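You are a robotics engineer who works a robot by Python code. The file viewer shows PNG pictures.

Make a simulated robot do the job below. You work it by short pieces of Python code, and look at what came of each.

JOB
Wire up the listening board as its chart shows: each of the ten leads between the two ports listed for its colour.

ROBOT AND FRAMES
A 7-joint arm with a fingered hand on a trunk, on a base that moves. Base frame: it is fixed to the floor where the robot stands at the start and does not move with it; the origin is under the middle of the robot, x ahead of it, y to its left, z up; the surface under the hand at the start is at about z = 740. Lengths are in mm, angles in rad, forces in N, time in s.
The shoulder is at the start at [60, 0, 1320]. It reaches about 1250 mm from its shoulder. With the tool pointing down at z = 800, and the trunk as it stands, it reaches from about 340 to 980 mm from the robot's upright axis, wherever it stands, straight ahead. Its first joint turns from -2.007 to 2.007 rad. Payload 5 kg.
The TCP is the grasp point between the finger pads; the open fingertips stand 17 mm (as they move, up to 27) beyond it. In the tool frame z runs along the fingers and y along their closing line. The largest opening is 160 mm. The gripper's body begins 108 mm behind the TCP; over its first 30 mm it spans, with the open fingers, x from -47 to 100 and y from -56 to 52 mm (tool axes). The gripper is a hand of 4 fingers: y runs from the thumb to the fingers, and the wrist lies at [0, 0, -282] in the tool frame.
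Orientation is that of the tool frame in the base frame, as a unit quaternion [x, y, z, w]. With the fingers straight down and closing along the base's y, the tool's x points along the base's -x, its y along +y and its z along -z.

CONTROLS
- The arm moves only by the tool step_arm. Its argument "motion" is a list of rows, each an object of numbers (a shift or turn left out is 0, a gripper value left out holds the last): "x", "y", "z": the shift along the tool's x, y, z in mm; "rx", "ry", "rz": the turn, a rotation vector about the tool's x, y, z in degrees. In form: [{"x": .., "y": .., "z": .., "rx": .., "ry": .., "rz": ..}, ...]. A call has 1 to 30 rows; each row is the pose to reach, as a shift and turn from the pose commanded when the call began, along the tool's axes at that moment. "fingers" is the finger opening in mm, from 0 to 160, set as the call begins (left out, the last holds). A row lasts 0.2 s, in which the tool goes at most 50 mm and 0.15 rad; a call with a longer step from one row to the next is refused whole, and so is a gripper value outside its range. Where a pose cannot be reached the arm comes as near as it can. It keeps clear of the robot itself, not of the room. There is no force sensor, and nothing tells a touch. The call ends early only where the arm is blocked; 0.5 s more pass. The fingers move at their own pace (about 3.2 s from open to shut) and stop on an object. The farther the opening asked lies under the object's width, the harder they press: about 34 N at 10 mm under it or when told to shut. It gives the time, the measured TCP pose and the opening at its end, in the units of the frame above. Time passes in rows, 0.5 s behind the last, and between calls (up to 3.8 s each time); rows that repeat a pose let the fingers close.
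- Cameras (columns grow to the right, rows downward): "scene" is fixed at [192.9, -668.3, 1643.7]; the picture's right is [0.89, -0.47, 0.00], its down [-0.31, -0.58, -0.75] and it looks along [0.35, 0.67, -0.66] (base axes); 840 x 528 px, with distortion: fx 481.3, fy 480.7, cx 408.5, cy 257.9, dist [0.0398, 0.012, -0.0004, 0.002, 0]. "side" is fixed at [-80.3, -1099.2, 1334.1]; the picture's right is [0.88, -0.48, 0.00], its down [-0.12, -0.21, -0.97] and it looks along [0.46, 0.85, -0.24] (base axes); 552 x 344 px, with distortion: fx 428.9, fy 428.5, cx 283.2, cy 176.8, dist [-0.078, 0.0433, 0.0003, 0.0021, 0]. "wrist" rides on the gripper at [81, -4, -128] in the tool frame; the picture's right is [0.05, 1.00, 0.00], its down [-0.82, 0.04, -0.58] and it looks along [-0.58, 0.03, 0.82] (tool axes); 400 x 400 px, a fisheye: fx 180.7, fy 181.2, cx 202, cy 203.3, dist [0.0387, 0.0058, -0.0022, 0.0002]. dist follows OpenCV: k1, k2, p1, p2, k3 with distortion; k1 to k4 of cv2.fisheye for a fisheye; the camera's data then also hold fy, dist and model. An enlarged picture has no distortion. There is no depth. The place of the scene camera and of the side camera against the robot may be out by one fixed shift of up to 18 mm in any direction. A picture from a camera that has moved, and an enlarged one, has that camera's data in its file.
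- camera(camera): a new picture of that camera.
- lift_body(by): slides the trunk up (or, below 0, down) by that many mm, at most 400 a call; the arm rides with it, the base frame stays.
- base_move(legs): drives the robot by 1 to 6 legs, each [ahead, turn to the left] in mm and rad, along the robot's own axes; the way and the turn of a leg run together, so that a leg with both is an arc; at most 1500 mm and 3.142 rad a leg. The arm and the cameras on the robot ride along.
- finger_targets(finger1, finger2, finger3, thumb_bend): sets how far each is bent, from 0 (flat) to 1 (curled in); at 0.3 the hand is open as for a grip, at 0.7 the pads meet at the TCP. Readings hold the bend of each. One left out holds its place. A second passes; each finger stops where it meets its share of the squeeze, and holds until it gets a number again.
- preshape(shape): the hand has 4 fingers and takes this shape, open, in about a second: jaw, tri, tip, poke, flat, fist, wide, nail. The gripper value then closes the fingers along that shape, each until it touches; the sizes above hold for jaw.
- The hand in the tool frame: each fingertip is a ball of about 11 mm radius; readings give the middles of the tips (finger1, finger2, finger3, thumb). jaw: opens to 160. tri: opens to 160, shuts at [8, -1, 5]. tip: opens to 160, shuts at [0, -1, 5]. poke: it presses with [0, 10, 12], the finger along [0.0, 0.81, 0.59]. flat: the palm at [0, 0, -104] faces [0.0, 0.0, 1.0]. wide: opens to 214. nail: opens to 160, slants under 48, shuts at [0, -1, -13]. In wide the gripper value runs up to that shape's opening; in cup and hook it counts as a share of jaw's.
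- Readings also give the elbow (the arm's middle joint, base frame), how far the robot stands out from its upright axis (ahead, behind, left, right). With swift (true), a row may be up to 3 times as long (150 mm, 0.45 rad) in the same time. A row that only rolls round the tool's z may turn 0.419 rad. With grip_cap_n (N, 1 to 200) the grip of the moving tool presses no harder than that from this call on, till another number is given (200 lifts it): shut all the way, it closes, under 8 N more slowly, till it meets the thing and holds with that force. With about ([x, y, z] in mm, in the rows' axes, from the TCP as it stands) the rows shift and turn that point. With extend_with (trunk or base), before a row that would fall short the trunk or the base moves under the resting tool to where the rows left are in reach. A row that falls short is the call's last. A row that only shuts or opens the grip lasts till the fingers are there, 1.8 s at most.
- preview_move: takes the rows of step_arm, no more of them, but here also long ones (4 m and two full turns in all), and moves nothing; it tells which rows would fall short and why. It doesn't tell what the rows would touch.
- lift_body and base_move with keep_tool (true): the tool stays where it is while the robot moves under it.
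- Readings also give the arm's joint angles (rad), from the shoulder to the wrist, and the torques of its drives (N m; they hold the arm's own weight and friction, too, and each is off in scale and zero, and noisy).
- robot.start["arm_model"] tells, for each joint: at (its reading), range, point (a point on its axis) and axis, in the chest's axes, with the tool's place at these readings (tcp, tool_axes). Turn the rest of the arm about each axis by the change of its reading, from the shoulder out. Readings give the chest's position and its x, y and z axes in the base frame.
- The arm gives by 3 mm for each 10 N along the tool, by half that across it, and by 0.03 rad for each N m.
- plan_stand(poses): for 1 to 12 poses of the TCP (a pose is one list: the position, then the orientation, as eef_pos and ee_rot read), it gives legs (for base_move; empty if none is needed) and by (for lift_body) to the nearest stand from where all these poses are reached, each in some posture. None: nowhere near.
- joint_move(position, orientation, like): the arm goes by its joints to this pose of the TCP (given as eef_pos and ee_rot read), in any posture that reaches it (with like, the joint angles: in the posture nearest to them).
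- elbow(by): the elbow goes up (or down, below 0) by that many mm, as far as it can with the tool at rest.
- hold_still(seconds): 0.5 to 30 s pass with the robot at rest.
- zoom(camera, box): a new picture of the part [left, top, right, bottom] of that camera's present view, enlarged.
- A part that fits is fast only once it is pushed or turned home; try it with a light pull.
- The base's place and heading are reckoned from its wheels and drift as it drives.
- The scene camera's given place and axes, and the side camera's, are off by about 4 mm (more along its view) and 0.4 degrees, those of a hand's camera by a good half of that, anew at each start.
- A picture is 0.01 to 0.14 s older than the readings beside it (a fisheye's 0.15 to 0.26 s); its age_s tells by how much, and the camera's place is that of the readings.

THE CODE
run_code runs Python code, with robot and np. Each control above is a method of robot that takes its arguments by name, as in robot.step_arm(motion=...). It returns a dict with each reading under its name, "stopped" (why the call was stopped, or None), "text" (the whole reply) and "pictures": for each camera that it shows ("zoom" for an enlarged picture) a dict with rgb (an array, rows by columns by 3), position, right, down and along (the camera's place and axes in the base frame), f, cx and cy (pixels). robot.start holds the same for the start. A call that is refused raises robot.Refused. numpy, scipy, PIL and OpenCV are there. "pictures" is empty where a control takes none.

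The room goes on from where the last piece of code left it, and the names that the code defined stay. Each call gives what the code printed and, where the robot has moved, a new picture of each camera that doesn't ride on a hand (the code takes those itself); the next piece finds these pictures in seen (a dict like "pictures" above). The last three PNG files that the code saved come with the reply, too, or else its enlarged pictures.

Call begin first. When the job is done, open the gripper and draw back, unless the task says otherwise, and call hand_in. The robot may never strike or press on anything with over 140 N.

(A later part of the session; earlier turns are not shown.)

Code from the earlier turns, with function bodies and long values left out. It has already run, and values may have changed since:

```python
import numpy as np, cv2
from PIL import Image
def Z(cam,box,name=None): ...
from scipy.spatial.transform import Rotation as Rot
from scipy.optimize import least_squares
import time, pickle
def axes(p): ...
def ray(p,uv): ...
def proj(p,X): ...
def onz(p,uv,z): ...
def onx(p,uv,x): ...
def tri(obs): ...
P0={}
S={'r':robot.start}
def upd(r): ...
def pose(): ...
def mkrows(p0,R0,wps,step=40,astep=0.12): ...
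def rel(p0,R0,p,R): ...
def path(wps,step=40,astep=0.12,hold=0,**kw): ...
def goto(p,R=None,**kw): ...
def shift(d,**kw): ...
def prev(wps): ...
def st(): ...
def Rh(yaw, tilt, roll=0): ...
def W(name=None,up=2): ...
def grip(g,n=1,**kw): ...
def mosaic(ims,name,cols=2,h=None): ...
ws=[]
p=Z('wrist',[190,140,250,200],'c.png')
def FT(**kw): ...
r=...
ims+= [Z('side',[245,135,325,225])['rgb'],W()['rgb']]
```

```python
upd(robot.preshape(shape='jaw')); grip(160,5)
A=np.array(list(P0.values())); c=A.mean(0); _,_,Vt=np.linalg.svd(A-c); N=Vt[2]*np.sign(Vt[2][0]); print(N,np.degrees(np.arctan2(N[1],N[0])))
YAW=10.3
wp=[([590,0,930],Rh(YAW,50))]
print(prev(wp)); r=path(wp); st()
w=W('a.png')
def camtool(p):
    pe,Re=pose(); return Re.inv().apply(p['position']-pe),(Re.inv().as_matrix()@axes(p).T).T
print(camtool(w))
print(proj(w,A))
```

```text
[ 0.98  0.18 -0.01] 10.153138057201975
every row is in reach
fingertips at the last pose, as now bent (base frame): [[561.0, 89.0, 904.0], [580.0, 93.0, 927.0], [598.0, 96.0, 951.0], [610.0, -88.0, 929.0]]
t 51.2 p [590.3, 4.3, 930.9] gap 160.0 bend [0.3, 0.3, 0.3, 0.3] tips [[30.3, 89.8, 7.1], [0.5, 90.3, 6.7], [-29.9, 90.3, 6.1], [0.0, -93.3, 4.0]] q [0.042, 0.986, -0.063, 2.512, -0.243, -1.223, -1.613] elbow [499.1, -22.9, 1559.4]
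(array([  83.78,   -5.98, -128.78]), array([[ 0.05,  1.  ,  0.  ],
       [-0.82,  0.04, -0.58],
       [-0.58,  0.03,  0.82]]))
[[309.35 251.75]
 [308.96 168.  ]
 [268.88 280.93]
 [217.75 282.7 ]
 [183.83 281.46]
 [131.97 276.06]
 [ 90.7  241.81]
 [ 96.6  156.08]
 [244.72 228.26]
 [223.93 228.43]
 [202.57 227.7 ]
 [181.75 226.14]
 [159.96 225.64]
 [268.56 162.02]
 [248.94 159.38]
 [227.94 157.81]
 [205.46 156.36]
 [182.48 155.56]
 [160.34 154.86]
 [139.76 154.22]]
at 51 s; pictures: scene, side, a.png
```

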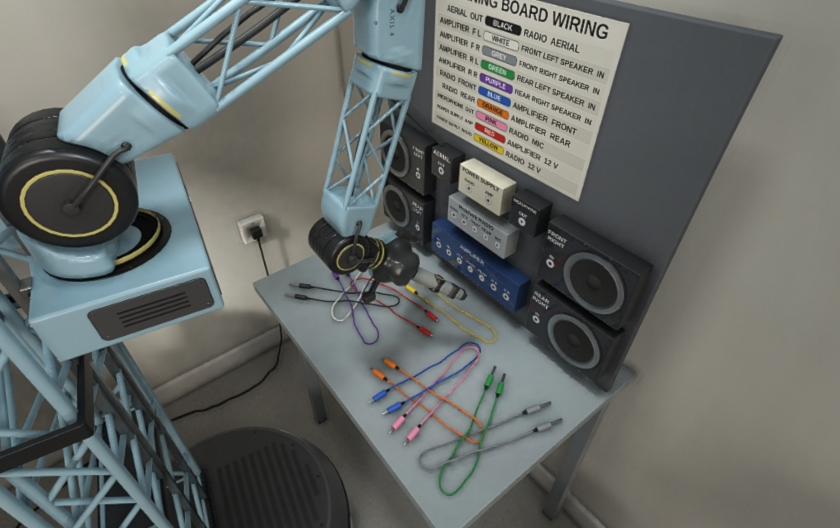

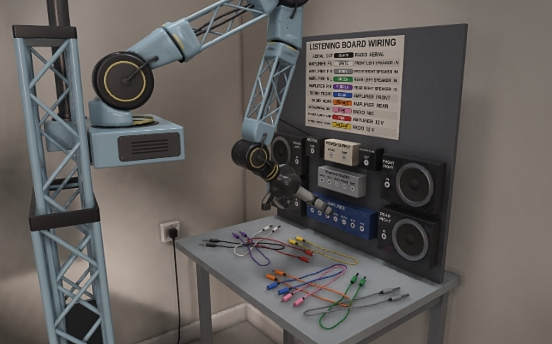

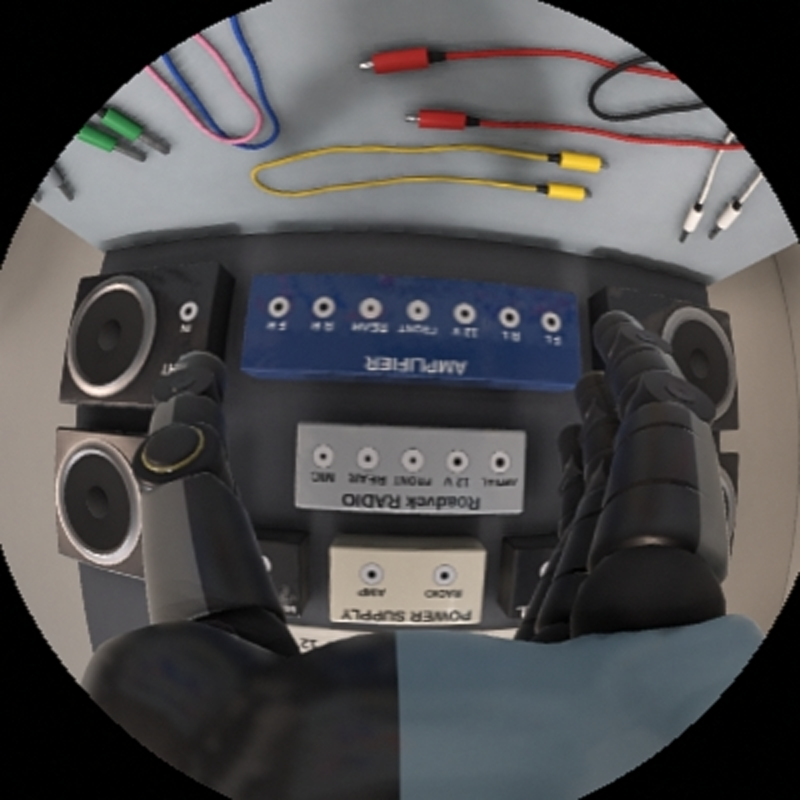

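```python
def setboard(yaw):
    global BN,BU,BZ,YAW
    YAW=yaw; a=np.radians(yaw); BN=np.array([np.cos(a),np.sin(a),0]); BU=np.array([-np.sin(a),np.cos(a),0]); BZ=np.array([0,0,1.])
setboard(10.2)
SZ={'wrist':(400,400),'scene':(840,528),'side':(552,344)}
def Zat(cam,full,X,half=None):
    u,v=proj(full,X); w,h=SZ[cam]
    if half is None: hw,hh=w/12,h/12
    else: hw,hh=half,half*h/w
    u=np.clip(u,hw,w-hw); v=np.clip(v,hh,h-hh)
    p=Z(cam,[round(u-hw),round(v-hh),round(u+hw),round(v+hh)]); p['cam']=cam; return p
def rect(p,X,e1,e2,hw,hh,res=0.1):
    a=np.arange(-hw,hw+1e-6,res); b=np.arange(-hh,hh+1e-6,res)
    G=X+a[None,:,None]*e1+b[:,None,None]*e2
    uv=proj(p,G.reshape(-1,3)).reshape(len(b),len(a),2).astype(np.float32)
    return cv2.remap(p['rgb'],uv[...,0],uv[...,1],cv2.INTER_CUBIC)
from scipy import ndimage as ndi
def circfit(g,c,r0,r1,sign):
    th=np.linspace(0,2*np.pi,72,endpoint=False); rs=np.arange(r0,r1,0.5)
    xs=c[0]+np.cos(th)[:,None]*rs; ys=c[1]+np.sin(th)[:,None]*rs
    v=ndi.map_coordinates(g,[ys,xs],order=1,mode='nearest'); d=sign*ndi.gaussian_filter1d(v,3,axis=1,order=1)
    k=d.argmax(1); pts=np.stack([xs[np.arange(72),k],ys[np.arange(72),k]],1)
    f=lambda x: np.hypot(pts[:,0]-x[0],pts[:,1]-x[1])-x[2]
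    s=least_squares(f,[c[0],c[1],rs[k].mean()],loss='cauchy',f_scale=1.0)
    return s.x,np.median(np.abs(f(s.x)))
def findport(p,X,search=12):
    H=search+12
    im=rect(p,X,-BU,-BZ,H,H); g=im.astype(np.float32).mean(2)
    yy,xx=np.mgrid[-70:71,-70:71]; rr=np.hypot(xx,yy)
    T=((rr>42)&(rr<70))/((rr>42)&(rr<70)).sum()-(rr<17)/(rr<17).sum()
    sc=cv2.filter2D(g,-1,T.astype(np.float32)); m=120
    sub=sc[m:-m,m:-m]; iy,ix=np.unravel_index(sub.argmax(),sub.shape); c=np.array([ix+m,iy+m],float)
    for _ in range(2):
        h,eh=circfit(g,c,8,55,1); c=h[:2]
    o,eo=circfit(g,c,62,115,-1)
    Xh=X-BU*(h[0]/10-H)-BZ*(h[1]/10-H); Xo=X-BU*(o[0]/10-H)-BZ*(o[1]/10-H)
    vis=im.copy(); cv2.circle(vis,(int(h[0]),int(h[1])),int(h[2]),(255,0,0),1); cv2.circle(vis,(int(o[0]),int(o[1])),int(o[2]),(0,255,0),1)
    return dict(Xh=Xh,Xo=Xo,rh=h[2]/10,ro=o[2]/10,eh=eh/10,eo=eo/10,score=float(sub.max()),vis=vis,uv=proj(p,Xh),uvo=proj(p,Xo))
ims=[];t0=time.time()
for k in ['aFL','aRL','a12','aF','aR','aRR','aFR','RRs','rAer','r12','rF','rR','rMic','psR','psA']:
    p=Zat('wrist',w,P0[k]); d=findport(p,P0[k]); ims.append(d['vis'])
    print(k,d['Xh']-P0[k],d['Xo']-d['Xh'],'rh %.2f ro %.2f eh %.2f eo %.2f sc %.0f'%(d['rh'],d['ro'],d['eh'],d['eo'],d['score']))
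print(time.time()-t0)
mosaic(ims,'a.png',5,h=240)
```

```text
aFL [-2.63 14.61 -3.55] [ 0.02 -0.11  0.04] rh 3.84 ro 9.33 eh 0.02 eo 0.02 sc 107
aRL [-2.03 11.27 -2.17] [ 0.03 -0.16  0.07] rh 3.88 ro 9.32 eh 0.03 eo 0.04 sc 159
a12 [-1.48  8.2  -2.44] [ 0.01 -0.07  0.03] rh 3.40 ro 9.42 eh 0.04 eo 0.03 sc 138
aF [-1.13  6.28 -2.46] [ 0.   -0.02  0.08] rh 2.36 ro 9.33 eh 0.04 eo 0.04 sc 137
aR [-0.89  4.94 -2.7 ] [ 0.01 -0.04  0.05] rh 2.36 ro 9.39 eh 0.05 eo 0.02 sc 145
aRR [-0.44  2.44 -2.57] [ 0.   -0.02  0.05] rh 3.89 ro 9.41 eh 0.04 eo 0.02 sc 139
aFR [ 0.2  -1.11 -1.62] [-0.01  0.03  0.03] rh 3.90 ro 9.46 eh 0.05 eo 0.02 sc 160
RRs [ 1.12 -6.2  -1.47] [-0.06  0.33  0.22] rh 3.91 ro 9.51 eh 0.04 eo 0.04 sc 177
rAer [-1.75  9.7   4.98] [ 0.04 -0.2  -0.1 ] rh 3.88 ro 9.39 eh 0.03 eo 0.02 sc 127
r12 [-1.51  8.37  3.95] [ 0.03 -0.16 -0.1 ] rh 3.37 ro 9.37 eh 0.03 eo 0.02 sc 143
rF [-1.23  6.82  4.11] [ 0.02 -0.1  -0.09] rh 2.33 ro 9.39 eh 0.07 eo 0.02 sc 147
rR [-0.71  3.93  5.28] [ 0.01 -0.06 -0.1 ] rh 2.34 ro 9.41 eh 0.04 eo 0.02 sc 134
rMic [-0.55  3.04  4.23] [-0.01  0.08 -0.09] rh 2.32 ro 9.32 eh 0.06 eo 0.03 sc 142
psR [-1.51  8.37  9.69] [ 0.03 -0.15 -0.23] rh 3.39 ro 9.36 eh 0.01 eo 0.03 sc 130
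psA [-0.69  3.85 10.6 ] [ 0.02 -0.09 -0.21] rh 3.39 ro 9.41 eh 0.04 eo 0.02 sc 142
10.262714147567749
at 51 s; pictures: a.png
```

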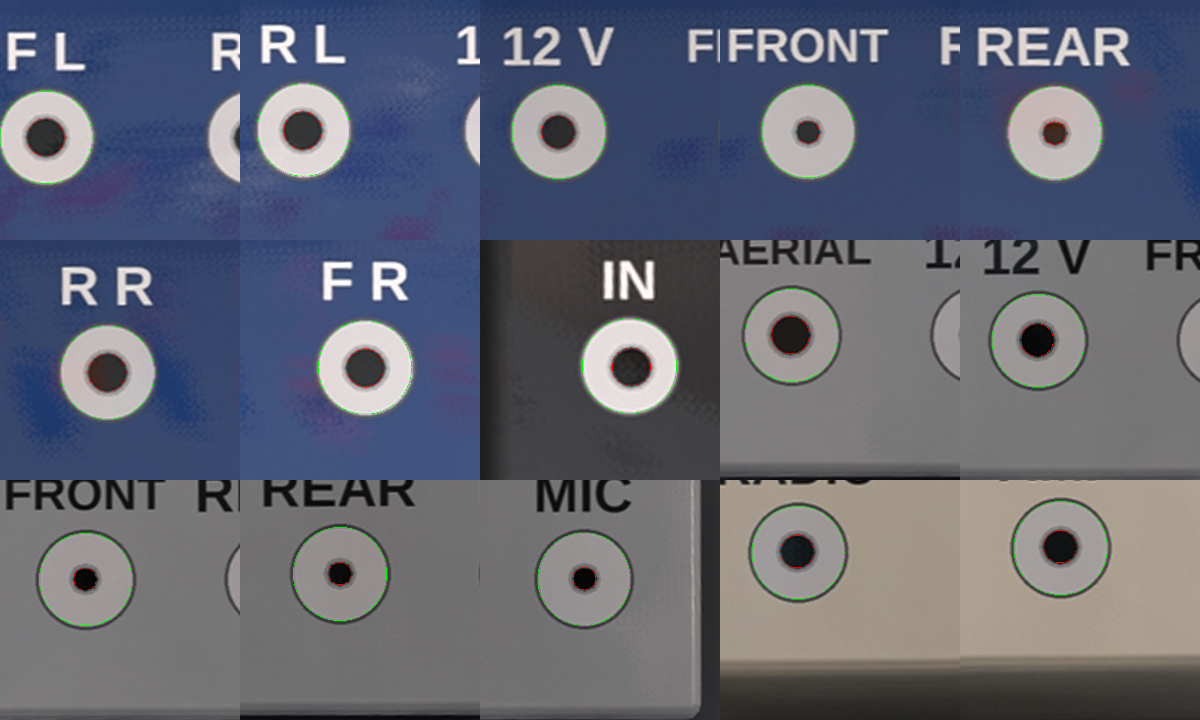

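```python
PE={k:w['position']+(v-w['position'])*0.935 for k,v in P0.items()}
off=np.array([-19,3,1.]); PE={k:v+off for k,v in P0.items()}
VIEWS=[]
def strip(p): return {a:b for a,b in p.items() if a!='rgb'}
def survey(keys=None,search=12,cam='wrist',maxang=52,store=True):
    full=robot.camera(camera=cam)['pictures'][cam]; obs={}
    cache=[]
    for k in (keys or PE):
        X=PE[k]; d=X-full['position']; d/=np.linalg.norm(d)
        if cam=='wrist' and np.degrees(np.arccos(d@full['along']))>maxang: continue
        p=None
        for q in cache:
            uv=proj(q,np.array([X+a*BU*(search+10)+b*BZ*(search+10) for a in(-1,1) for b in(-1,1)]))
            if uv.min()>0 and uv[:,0].max()<q['rgb'].shape[1] and uv[:,1].max()<q['rgb'].shape[0]: p=q;break
        if p is None: p=Zat(cam,full,X); cache.append(p)
        f=findport(p,X,search)
        if f['eh']<0.12 and f['eo']<0.15 and 7.5<f['ro']<10.5 and np.linalg.norm(f['Xh']-f['Xo'])<0.9 and f['score']>40:
            obs[k]=dict(p=strip(p),uv=f['uv'],uvo=f['uvo'],Xh=f['Xh'],ro=f['ro'],rh=f['rh'])
    v=dict(cam=cam,full=strip(full),obs=obs,eef=pose(),q=S['r']['joint angles'],chest=(S['r']['chest position'],S['r']['chest axes']))
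    if store: VIEWS.append(v)
    return v
def B(n,u,z): return BN*n+BU*u+BZ*z
def toB(X): X=np.asarray(X,float); return np.stack([X@BN,X@BU,X@BZ],-1)
print({k:toB(v) for k,v in PE.items()})
v=survey(); print(list(v['obs']))
for (u,z,yaw,tilt) in [(40,900,0,50),(60,1020,-5,45),(-120,1030,0,50),(-220,1010,5,45),(-220,880,15,40)]:
    wp=[(B(590,u,z),Rh(YAW+yaw,tilt))]
    t=prev(wp)
    if not t.startswith('every'): print(t); continue
    path(wp); v=survey(); print(toB(pose()[0]),list(v['obs']),camtool(v['full'])[0])
for k in PE:
    o=[(v['obs'][k]['p'],v['obs'][k]['uv']) for v in VIEWS if k in v['obs']]
    if len(o)>1:
        X,e=tri(o); print(k,toB(X),np.round(e,1))
```

```text
{'FLs': array([ 714.93,  118.54, 1008.58]), 'RLs': array([715.45, 118.88, 844.68]), 'aer': array([ 715.8 ,   35.8 , 1060.21]), 'psR': array([ 714.8 ,  -58.78, 1060.3 ]), 'psA': array([ 715.26, -117.3 , 1059.95]), 'mic': array([ 717.03, -210.79, 1058.89]), 'FRs': array([ 716.69, -295.73, 1004.68]), 'RRs': array([ 713.4 , -297.64,  842.25]), 'rAer': array([716.64, -15.89, 964.08]), 'r12': array([715.11, -52.66, 965.17]), 'rF': array([714.84, -88.87, 965.13]), 'rR': array([ 715.06, -123.91,  964.03]), 'rMic': array([ 713.12, -160.69,  965.01]), 'aFL': array([714.42,  28.36, 842.76]), 'aRL': array([715.15,  -9.65, 841.01]), 'a12': array([715.02, -48.52, 841.23]), 'aF': array([714.87, -88.67, 841.11]), 'aR': array([ 713.98, -129.2 ,  841.72]), 'aRR': array([ 714.13, -168.99,  841.3 ]), 'aFR': array([ 714.88, -207.94,  839.96])}
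['psR', 'psA', 'RRs', 'rAer', 'r12', 'rF', 'rR', 'rMic', 'aFL', 'aRL', 'a12', 'aF', 'aR', 'aRR', 'aFR']
[589.9   37.12 900.8 ] ['FLs', 'RLs', 'aer', 'psR', 'mic', 'RRs', 'rAer', 'r12', 'rF', 'aFL', 'aRL', 'a12', 'aF', 'aR', 'aRR', 'aFR'] [  81.39   -4.2  -128.95]
[ 589.45   61.18 1016.4 ] ['FLs', 'RLs', 'aer', 'psR', 'FRs', 'RRs', 'rAer', 'r12', 'rF', 'aFL', 'aRL', 'a12', 'aF', 'aR', 'aRR', 'aFR'] [  81.29   -3.85 -129.08]
would fall short: row 1 (row 1: joint 4 at its end (1 is at the shoulder); short by 180.0 mm and 0.122 rad; the last pose is in reach with the trunk moved by 50.0 mm; with extend_with the robot looks for a place from which the rows are in reach)
fingertips at the last pose, as now bent (base frame): [[573.0, 74.0, 1006.0], [592.0, 77.0, 1029.0], [610.0, 80.0, 1053.0], [622.0, -104.0, 1031.0]]
would fall short: row 1 (row 1: joint 4 at its end (1 is at the shoulder); short by 279.0 mm and 0.175 rad; another posture of the arm reaches the last pose; with extend_with the robot looks for a place from which the rows are in reach)
fingertips at the last pose, as now bent (base frame): [[581.0, -28.0, 987.0], [601.0, -23.0, 1008.0], [621.0, -18.0, 1030.0], [647.0, -200.0, 1011.0]]
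would fall short: row 1 (row 1: joint 4 at its end (1 is at the shoulder); short by 290.0 mm and 0.314 rad; another posture of the arm reaches the last pose; with extend_with the robot looks for a place from which the rows are in reach)
fingertips at the last pose, as now bent (base frame): [[565.0, -37.0, 859.0], [586.0, -28.0, 878.0], [606.0, -18.0, 898.0], [662.0, -194.0, 880.0]]
FLs [ 730.94  127.81 1014.2 ] [4.7 4.7]
RLs [722.15 125.54 847.12] [4. 4.]
aer [ 728.7    40.67 1068.92] [4.9 4.9]
psR [ 728.94  -57.23 1068.99] [1.5 4.5 5.1]
RRs [ 721.22 -303.67  845.12] [1.5 5.9 6.8]
rAer [728.46 -14.3  969.5 ] [1.7 4.9 5.5]
r12 [728.14 -51.46 969.63] [1.8 5.  5.6]
rF [727.97 -88.74 969.75] [1.8 5.  5.6]
aFL [726.28  34.41 841.99] [1.6 5.3 4.7]
aRL [725.77  -6.55 842.09] [1.6 5.7 5.1]
a12 [725.55 -47.65 842.1 ] [1.5 5.8 5.4]
aF [724.78 -88.63 842.32] [1.4 5.9 5.7]
aR [ 724.39 -129.77  842.38] [1.4 5.9 5.9]
aRR [ 723.7  -170.79  842.56] [1.4 6.  6.2]
aFR [ 722.76 -211.59  842.81] [1.4 6.1 6.4]
at 54 s; pictures: scene, side, 137_zoom.png, 138_zoom.png, 139_zoom.png
```

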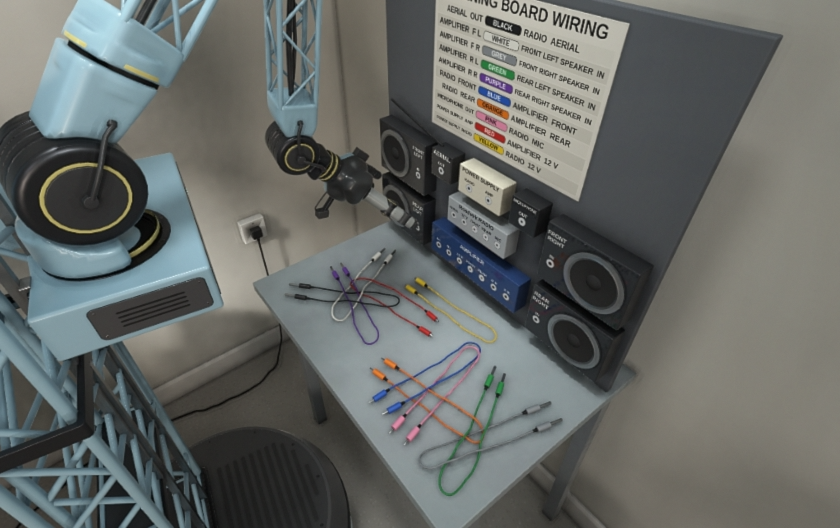

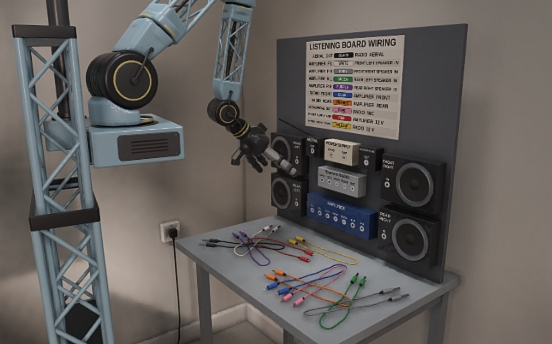

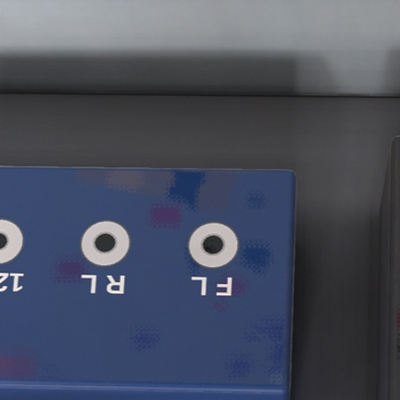

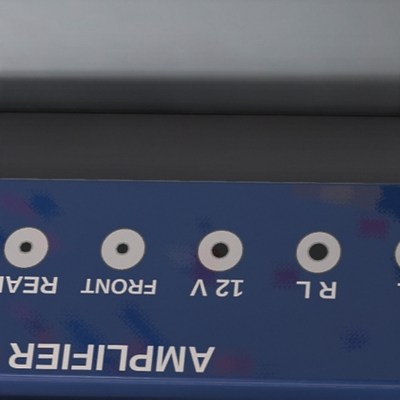

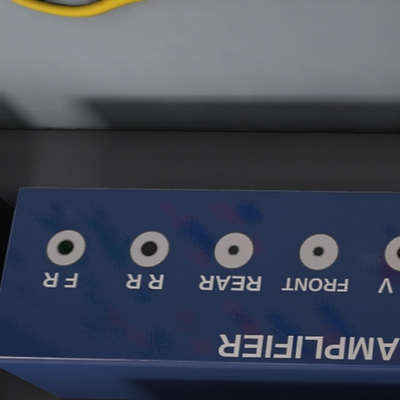

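```python
def still(s=0.6): return upd(robot.hold_still(seconds=s))
VIEWS.clear()
upd(robot.lift_body(by=150,keep_tool=True)); st()
still(); v=survey(); print(toB(pose()[0]),list(v['obs']),camtool(v['full'])[0])
for (u,z,yaw,tilt) in [(-90,1030,0,50),(-230,1010,5,45),(-230,880,15,40),(-90,900,0,50),(60,880,-5,40)]:
    wp=[(B(590,u,z),Rh(YAW+yaw,tilt))]
    t=prev(wp)
    if not t.startswith('every'): print(t); continue
    path(wp); still(); v=survey(); print(toB(pose()[0]),list(v['obs']),camtool(v['full'])[0])
for k in PE:
    o=[(v['obs'][k]['p'],v['obs'][k]['uv']) for v in VIEWS if k in v['obs']]
    if len(o)>1:
        X,e=tri(o); print(k,toB(X),np.round(e,1))
W('a.png');
```

```text
t 56.6 p [569.2, 164.4, 1016.0] gap 160.0 bend [0.3, 0.3, 0.3, 0.3] tips [[30.3, 89.8, 7.1], [0.5, 90.3, 6.7], [-29.9, 90.3, 6.1], [0.0, -93.3, 4.0]] q [-0.241, 1.101, 0.178, 2.407, 0.297, -1.169, -1.644] elbow [508.5, 115.8, 1656.9]
[ 589.33   61.1  1016.3 ] ['FLs', 'RLs', 'aer', 'psR', 'FRs', 'RRs', 'rAer', 'r12', 'rF', 'aFL', 'aRL', 'a12', 'aF', 'aR', 'aRR', 'aFR'] [  81.27   -3.93 -129.08]
[ 591.5  -92.3 1034.2] ['RLs', 'aer', 'psR', 'psA', 'mic', 'FRs', 'RRs', 'rAer', 'r12', 'rF', 'rR', 'rMic', 'aFL', 'aRL', 'a12', 'aF', 'aR', 'aRR', 'aFR'] [  83.44   -4.91 -128.46]
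[ 588.19 -227.05 1009.  ] ['RLs', 'psA', 'mic', 'FRs', 'RRs', 'rF', 'rR', 'rMic', 'aFL', 'aRL', 'a12', 'aF', 'aR', 'aRR', 'aFR'] [  82.44   -4.65 -127.69]
[ 591.51 -231.2   879.4 ] ['RRs', 'r12', 'rF', 'rR', 'rMic', 'a12', 'aF', 'aR', 'aRR', 'aFR'] [  81.26   -2.68 -127.72]
[587.42 -87.91 896.9 ] ['psR', 'psA', 'RRs', 'rAer', 'r12', 'rF', 'rR', 'rMic', 'aFL', 'aRL', 'a12', 'aF', 'aR', 'aRR', 'aFR'] [  82.11   -3.31 -127.88]
[592.79  63.94 881.9 ] ['FLs', 'RLs', 'RRs', 'rAer', 'r12', 'aFL', 'aRL', 'a12', 'aF', 'aFR'] [  81.85   -3.66 -127.45]
FLs [ 721.95  121.88 1011.32] [1. 1.]
RLs [721.78 121.09 845.08] [0.6 2.1 0.2 2.3]
aer [ 722.52   35.71 1063.38] [1.2 1.2]
psR [ 720.52  -59.42 1063.53] [1.2 1.3 0.6]
psA [ 719.05 -119.38 1063.07] [1.  0.5 0.9]
mic [ 716.41 -214.48 1063.09] [0.4 0.4]
FRs [ 716.22 -299.2  1011.01] [1.2 1.3 0.2]
RRs [ 716.53 -298.64  846.75] [0.8 2.6 0.9 1.3 1.  2.2]
rAer [721.22 -16.87 967.72] [0.9 2.1 0.1 2.1]
r12 [720.07 -52.79 968.  ] [0.9 2.3 0.7 0.2 2.2]
rF [718.6  -89.49 967.84] [1.1 1.5 0.5 0.9 0.8]
rR [ 717.3  -125.52  967.72] [1.  0.7 0.9 1.1]
rMic [ 716.79 -161.3   967.82] [1.2 0.7 0.9 1.3]
aFL [720.99  30.89 843.44] [0.7 2.2 0.5 0.6 2.4]
aRL [720.49  -9.18 843.51] [0.7 2.2 0.5 0.6 2.5]
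a12 [719.65 -49.18 844.02] [0.6 2.5 0.8 1.  0.3 2.4]
aF [719.1  -89.14 844.15] [0.7 2.5 0.7 1.  0.3 2.4]
aR [ 717.39 -129.53  844.64] [0.8 1.8 0.6 1.  1. ]
aRR [ 716.88 -169.31  844.77] [0.8 1.8 0.7 1.  1.2]
aFR [ 717.66 -208.98  844.47] [0.8 2.6 0.8 1.2 0.8 2.4]
at 67 s; pictures: scene, side, a.png
```

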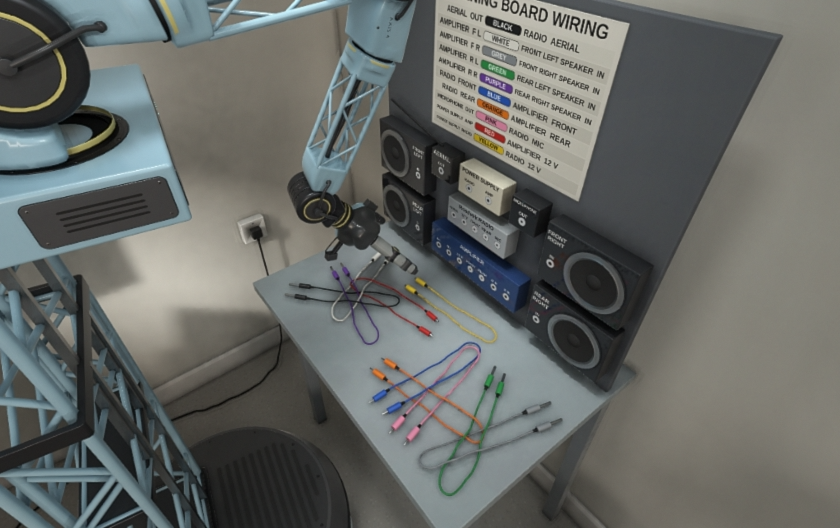

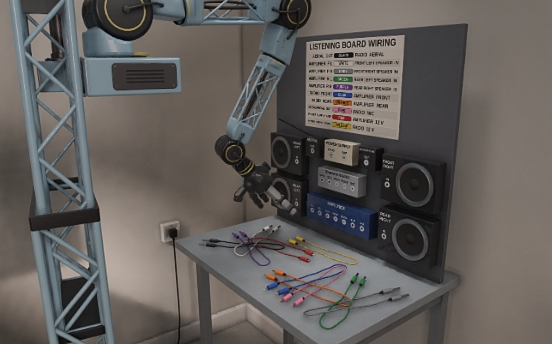

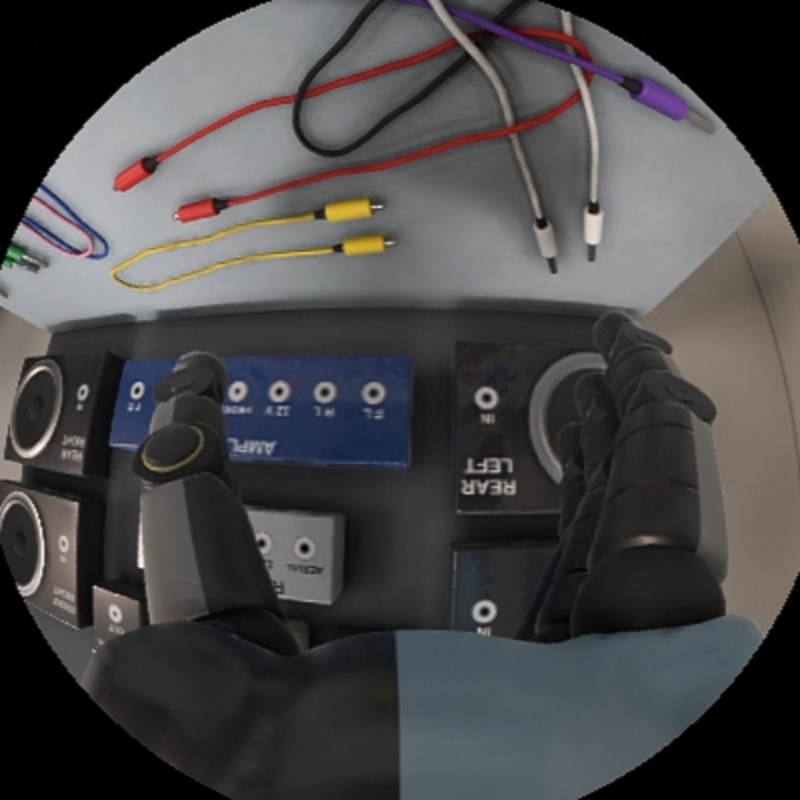

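```python
for k in PE:
    o=[(v['obs'][k]['p'],v['obs'][k]['uv']) for v in VIEWS if k in v['obs']]
    if len(o)>1: PE[k]=tri(o)[0]
def Rp(h,t,roll=0):
    t=np.radians(t); M=np.array([[np.cos(t),0,np.sin(t)],[0,-1,0],[np.sin(t),0,-np.cos(t)]]).T
    return Rot.from_euler('z',h,degrees=True)*Rot.from_euler('x',-roll,degrees=True)*Rot.from_matrix(M)
c=B(500,-60,950)
wp=[(c,Rh(0,0)),(c,Rh(-85,0)),(c,Rh(-170,0))]
print(prev(wp)); path(wp); st(); still()
wtop=W('a.png'); v=survey(); print(list(v['obs']))
for cam in ['scene','side']:
    pass
for (n,u,z,yaw,tilt,roll) in [(540,-60,950,0,70,0),(560,-230,930,0,70,20),(560,80,930,0,70,20),(580,-80,880,0,55,40)]:
    wp=[(B(n,u,z),Rp(YAW+yaw,tilt,roll))]
    t=prev(wp)
    if not t.startswith('every'): print(t); continue
    path(wp); still(); v=survey(); print(toB(pose()[0]),list(v['obs']),camtool(v['full'])[0]); st()
W('b.png');
```

```text
every row is in reach
fingertips at the last pose, as now bent (base frame): [[549.0, -59.0, 942.0], [520.0, -64.0, 943.0], [490.0, -69.0, 944.0], [488.0, 116.0, 946.0]]
t 73.9 p [505.3, 24.6, 949.3] gap 160.0 bend [0.3, 0.3, 0.3, 0.3] tips [[30.3, 89.8, 7.1], [0.5, 90.3, 6.7], [-29.9, 90.3, 6.1], [0.0, -93.3, 4.0]] q [0.485, 1.176, 0.552, 2.208, 1.262, -0.534, -0.068] elbow [489.3, -204.7, 1632.9]
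[]
[539.33 -60.36 951.  ] ['RLs', 'rAer', 'r12', 'rF', 'rR', 'rMic', 'aFL', 'aRL', 'a12', 'aF', 'aR', 'aRR', 'aFR'] [  81.19   -3.38 -127.81]
t 77.6 p [541.5, 36.1, 951.0] gap 160.0 bend [0.3, 0.3, 0.3, 0.3] tips [[30.3, 89.8, 7.1], [0.5, 90.3, 6.7], [-29.9, 90.3, 6.1], [0.0, -93.3, 4.0]] q [1.014, 1.833, 0.442, 2.271, -0.778, -1.386, 0.494] elbow [323.6, -389.1, 1310.3]
[ 558.25 -228.57  927.8 ] ['FRs', 'RRs', 'rR', 'rMic', 'aRL', 'a12', 'aF', 'aR', 'aRR', 'aFR'] [  79.95   -5.26 -127.75]
t 79.7 p [589.9, -126.1, 927.8] gap 160.0 bend [0.3, 0.3, 0.3, 0.3] tips [[30.3, 89.8, 7.1], [0.5, 90.3, 6.7], [-29.9, 90.3, 6.1], [0.0, -93.3, 4.0]] q [1.04, 1.67, 0.347, 2.114, -0.796, -1.342, 0.456] elbow [319.1, -418.6, 1390.2]
[565.61  82.85 929.4 ] ['FLs', 'RLs', 'rAer', 'r12', 'rF', 'rR', 'rMic', 'aFL', 'aRL', 'a12', 'aF', 'aR'] [  79.37   -3.97 -128.07]
t 87.5 p [542.0, 181.7, 929.4] gap 160.0 bend [0.3, 0.3, 0.3, 0.3] tips [[30.3, 89.8, 7.1], [0.5, 90.3, 6.7], [-29.9, 90.3, 6.1], [0.0, -93.3, 4.0]] q [-0.757, 1.593, -0.058, 2.152, 0.642, -1.689, 1.623] elbow [423.1, 338.2, 1422.8]
[577.14 -82.91 883.2 ] ['FRs', 'RRs', 'rF', 'rR', 'rMic', 'aFL', 'aRL', 'a12', 'aF', 'aR', 'aRR', 'aFR'] [  79.82   -4.61 -127.84]
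t 89.6 p [582.7, 20.6, 883.2] gap 160.0 bend [0.3, 0.3, 0.3, 0.3] tips [[30.3, 89.8, 7.1], [0.5, 90.3, 6.7], [-29.9, 90.3, 6.1], [0.0, -93.3, 4.0]] q [-0.667, 1.642, -0.234, 2.108, 0.654, -1.388, 1.389] elbow [458.8, 299.3, 1398.2]
at 90 s; pictures: scene, side, a.png, b.png
```

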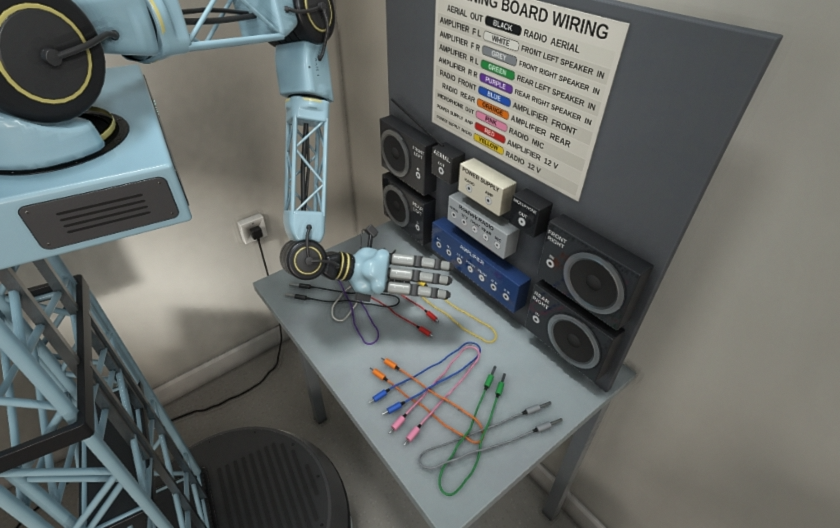

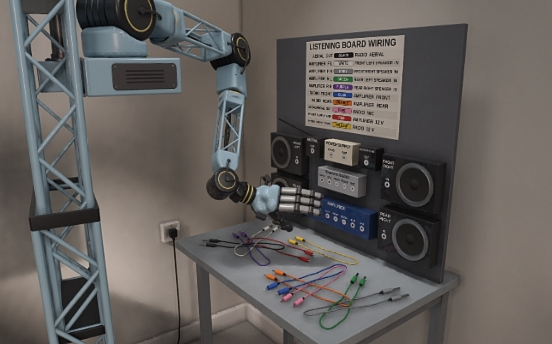

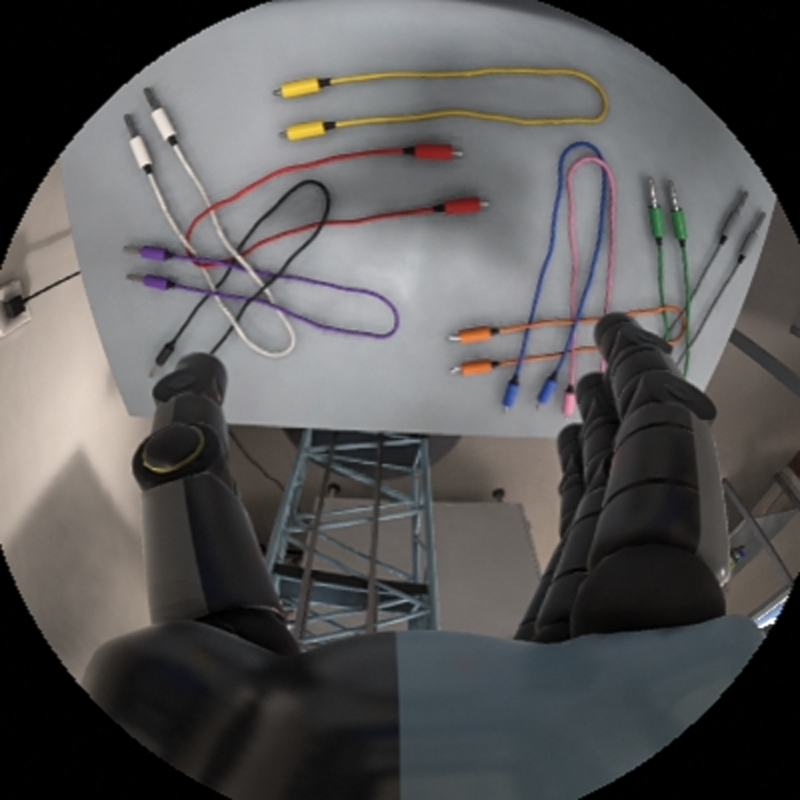

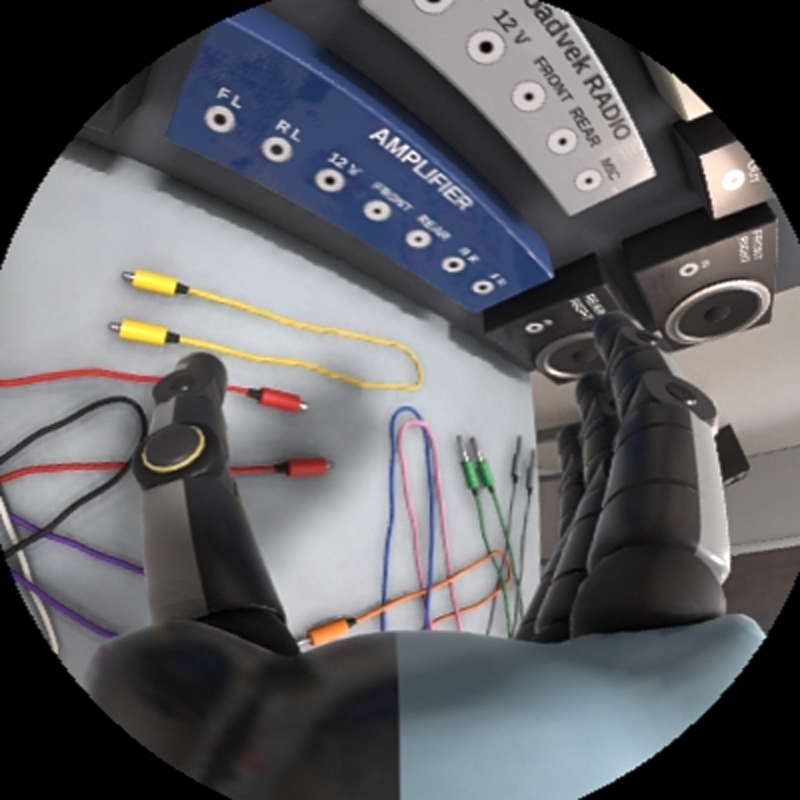

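```python
path([(B(540,-60,1000),Rp(YAW,45,0))]); still()
v=survey(); print(list(v['obs']))
PEw=PE; PE=P0
for cam in ['scene','side']:
    v=survey(cam=cam,search=10); print(cam,list(v['obs']))
PE=PEw
pickle.dump(VIEWS,open('views.pkl','wb'))
keys=list(PE)
def applyc(p,dx):
    # correction in the camera's own axes
    A=axes(p); q=dict(p); q['position']=np.array(p['position'])+A.T@dx[:3]
    A2=(A.T@Rot.from_rotvec(dx[3:6]).as_matrix()).T
    q['right'],q['down'],q['along']=A2; return q
WV=[v for v in VIEWS if v['cam']=='wrist']
def unpack(x):
    i=0; Pp={k:x[3*j:3*j+3] for j,k in enumerate(keys)}; i=3*len(keys)
    C={'wrist':x[i:i+6],'scene':x[i+6:i+12],'side':x[i+12:i+18]}; i+=18
    return Pp,C,x[i:].reshape(-1,6)
def res(x,sp=0.8,sr=0.002,verbose=False):
    Pp,C,D=unpack(x); r=[]; j=0
    for v in VIEWS:
        dx=C[v['cam']].copy()
        if v['cam']=='wrist': dx=dx+D[j]; j+=1
        e=[]
        for k,o in v['obs'].items():
            q=applyc(o['p'],dx); d=np.linalg.norm(Pp[k]-q['position'])
            e+=list((proj(q,Pp[k])-o['uv'])*d/q['f'])
        if verbose: print(v['cam'],len(e)//2,'rms mm %.3f'%np.sqrt(np.mean(np.square(e))),D[j-1][:3] if v['cam']=='wrist' else '',1000*D[j-1][3:] if v['cam']=='wrist' else '')
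        r+=list(np.array(e)/0.1)
    r+=list((D[:,:3]/sp).ravel())+list((D[:,3:]/sr).ravel())
    r+=list(C['wrist'][:3]/2.5)+list(C['wrist'][3:]/0.005)
    for c in ['scene','side']: r+=list(C[c][:3]/15)+list(C[c][3:]/0.008)
    return np.array(r)
x0=np.concatenate([np.concatenate([PE[k] for k in keys]),np.zeros(18+6*len(WV))])
sol=least_squares(res,x0,x_scale='jac',loss='soft_l1',f_scale=3)
Pp,CAL,D=unpack(sol.x); res(sol.x,verbose=True)
print({k:(v[:3],v[3:]*1000) for k,v in CAL.items()})
A=np.array(list(Pp.values())); c=A.mean(0); _,_,Vt=np.linalg.svd(A-c); N=Vt[2]*np.sign(Vt[2][0]); print(N*100,np.degrees(np.arctan2(N[1],N[0])))
setboard(np.degrees(np.arctan2(N[1],N[0])))
for k in keys: print(k,toB(Pp[k]))
W('a.png');
```

```text
['RLs', 'RRs', 'rAer', 'r12', 'rF', 'rR', 'rMic', 'aFL', 'aRL', 'a12', 'aF', 'aR', 'aRR', 'aFR']
scene ['FLs', 'RLs', 'aer', 'psR', 'psA', 'mic', 'FRs', 'RRs', 'rAer', 'r12', 'rF', 'rR', 'rMic', 'aFL', 'aRL', 'a12', 'aF', 'aR', 'aRR', 'aFR']
side ['RLs', 'aer', 'psR', 'psA', 'mic', 'FRs', 'RRs', 'rAer', 'r12', 'rF', 'rR', 'rMic', 'aFL', 'aRL', 'a12', 'aF', 'aR', 'aRR', 'aFR']
wrist 16 rms mm 0.075 [ 0.18 -0.31  0.59] [0.05 0.85 0.27]
wrist 19 rms mm 0.052 [0.69 0.72 0.65] [-2.48  1.73  0.49]
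wrist 15 rms mm 0.044 [ 0.53 -0.08  0.36] [-1.14 -0.5  -0.59]
wrist 10 rms mm 0.029 [-0.46 -0.98  0.37] [ 0.26 -1.22  1.01]
wrist 15 rms mm 0.043 [ 0.13  0.2  -0.64] [ 1.29 -0.27 -0.63]
wrist 10 rms mm 0.037 [-1.39 -0.22  0.03] [ 0.67 -0.6  -0.23]
numpy/_core/fromnumeric.py:3860: RuntimeWarning: Mean of empty slice.
  return _methods._mean(a, axis=axis, dtype=dtype,
numpy/_core/_methods.py:144: RuntimeWarning: invalid value encountered in scalar divide
  ret = ret.dtype.type(ret / rcount)
wrist 0 rms mm nan [ 0.  0. -0.] [0. 0. 0.]
wrist 13 rms mm 0.058 [-0.66  0.93 -0.04] [ 0.26  1.44 -1.33]
wrist 10 rms mm 0.042 [-0.   -0.12 -0.57] [-0.28 -1.14  0.84]
wrist 12 rms mm 0.041 [ 0.09 -0.48 -0.72] [0.31 0.33 1.12]
wrist 12 rms mm 0.047 [0.38 1.45 0.21] [ 1.05  0.34 -0.79]
wrist 14 rms mm 0.069 [ 0.27 -1.25  0.01] [-0.75 -0.7   0.17]
scene 20 rms mm 0.050  
side 19 rms mm 0.080  
{'wrist': (array([-0.62, -2.16,  2.8 ]), array([-3.86,  1.19,  2.05])), 'scene': (array([-8.05, -0.31, -3.22]), array([ 1.31, -0.47,  4.87])), 'side': (array([-13.14,  -4.14,  -9.82]), array([-1.15, -1.87, -0.74]))}
[98.59 16.74  0.04] 9.63881720637356
FLs [ 723.    127.72 1009.61]
RLs [723.07 127.82 844.79]
aer [ 723.11   42.78 1062.52]
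psR [ 723.05  -52.15 1062.45]
psA [ 723.01 -112.06 1062.4 ]
mic [ 723.05 -206.92 1062.3 ]
FRs [ 723.1  -291.74 1009.32]
RRs [ 723.11 -291.6   844.54]
rAer [723.17 -10.11 966.58]
r12 [723.16 -46.07 966.54]
rF [723.14 -82.02 966.5 ]
rR [ 723.09 -117.97  966.48]
rMic [ 723.12 -153.93  966.44]
aFL [723.23  37.95 842.73]
aRL [723.16  -2.05 842.7 ]
a12 [723.18 -42.01 842.7 ]
aF [723.12 -81.96 842.67]
aR [ 723.22 -121.9   842.63]
aRR [ 723.15 -161.84  842.62]
aFR [ 723.11 -201.76  842.62]
at 92 s; pictures: scene, side, a.png
```

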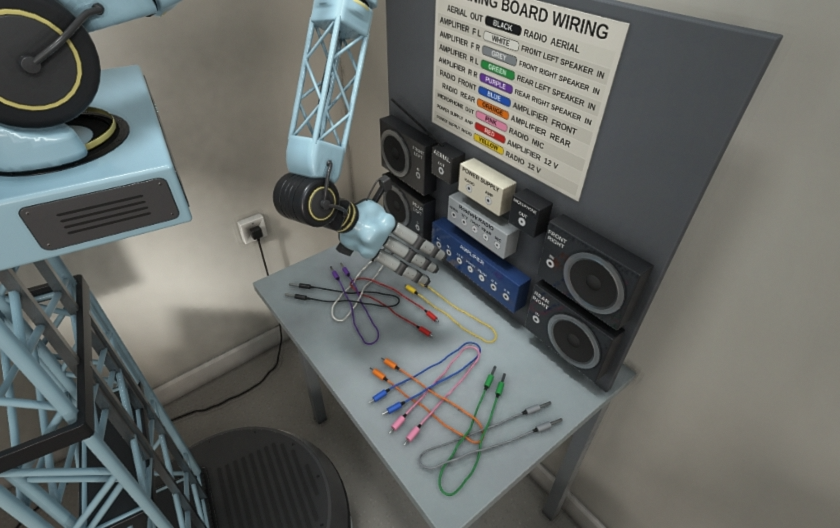

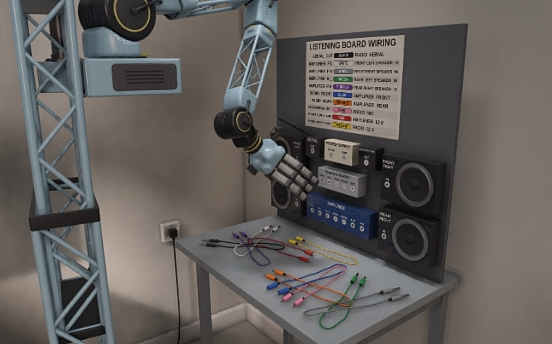

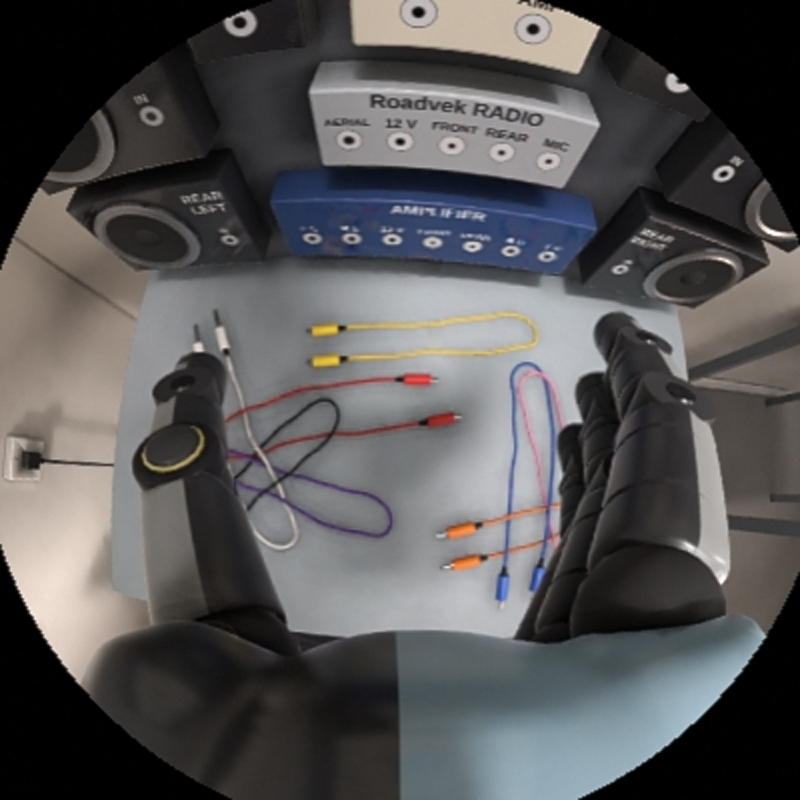

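```python
PORT={k:v.copy() for k,v in Pp.items()}; PE=PORT
pickle.dump((PORT,CAL,YAW),open('cal.pkl','wb'))
def Cc(cam):
    p=applyc(robot.camera(camera=cam)['pictures'][cam],CAL[cam]); p['cam']=cam; return p
def Zc(cam,X,half=None,full=None):
    full=full or Cc(cam)
    p=applyc(Zat(cam,full,X,half),CAL[cam]); p['cam']=cam; return p
EX=np.array([1.,0,0]); EY=np.array([0,1.,0])
def grid(im,X0,hw,hh,res,step=10,lab=(0,0)):
    im=im.copy()
    for a in np.arange(-int(hw//step)*step,hw+1e-6,step):
        x=int((a+hw)/res); cv2.line(im,(x,0),(x,8),(255,255,0),1); cv2.putText(im,'%d'%round(lab[0]-a),(x-12,20),0,0.4,(255,255,0),1)
    for b in np.arange(-int(hh//step)*step,hh+1e-6,step):
        y=int((b+hh)/res); cv2.line(im,(0,y),(8,y),(255,255,0),1); cv2.putText(im,'%d'%round(lab[1]-b),(10,y+4),0,0.4,(255,255,0),1)
    return im
def top(p,X,hw,hh,res=0.2,step=10):
    X=np.array(X,float)
    return grid(rect(p,X,-EY,-EX,hw,hh,res),X,hw,hh,res,step,(X[1],X[0]))
path([(np.array([600,100,850]),Rp(YAW,35,0))]); still()
X=np.array([600,120,747.5]); ims=[]
for cam in ['wrist','scene','side']:
    p=Zc(cam,X,half=45 if cam=='wrist' else None); ims.append(top(p,X,50,50))
mosaic(ims,'a.png',3)
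```

```text
at 94 s; pictures: scene, side, a.png
```

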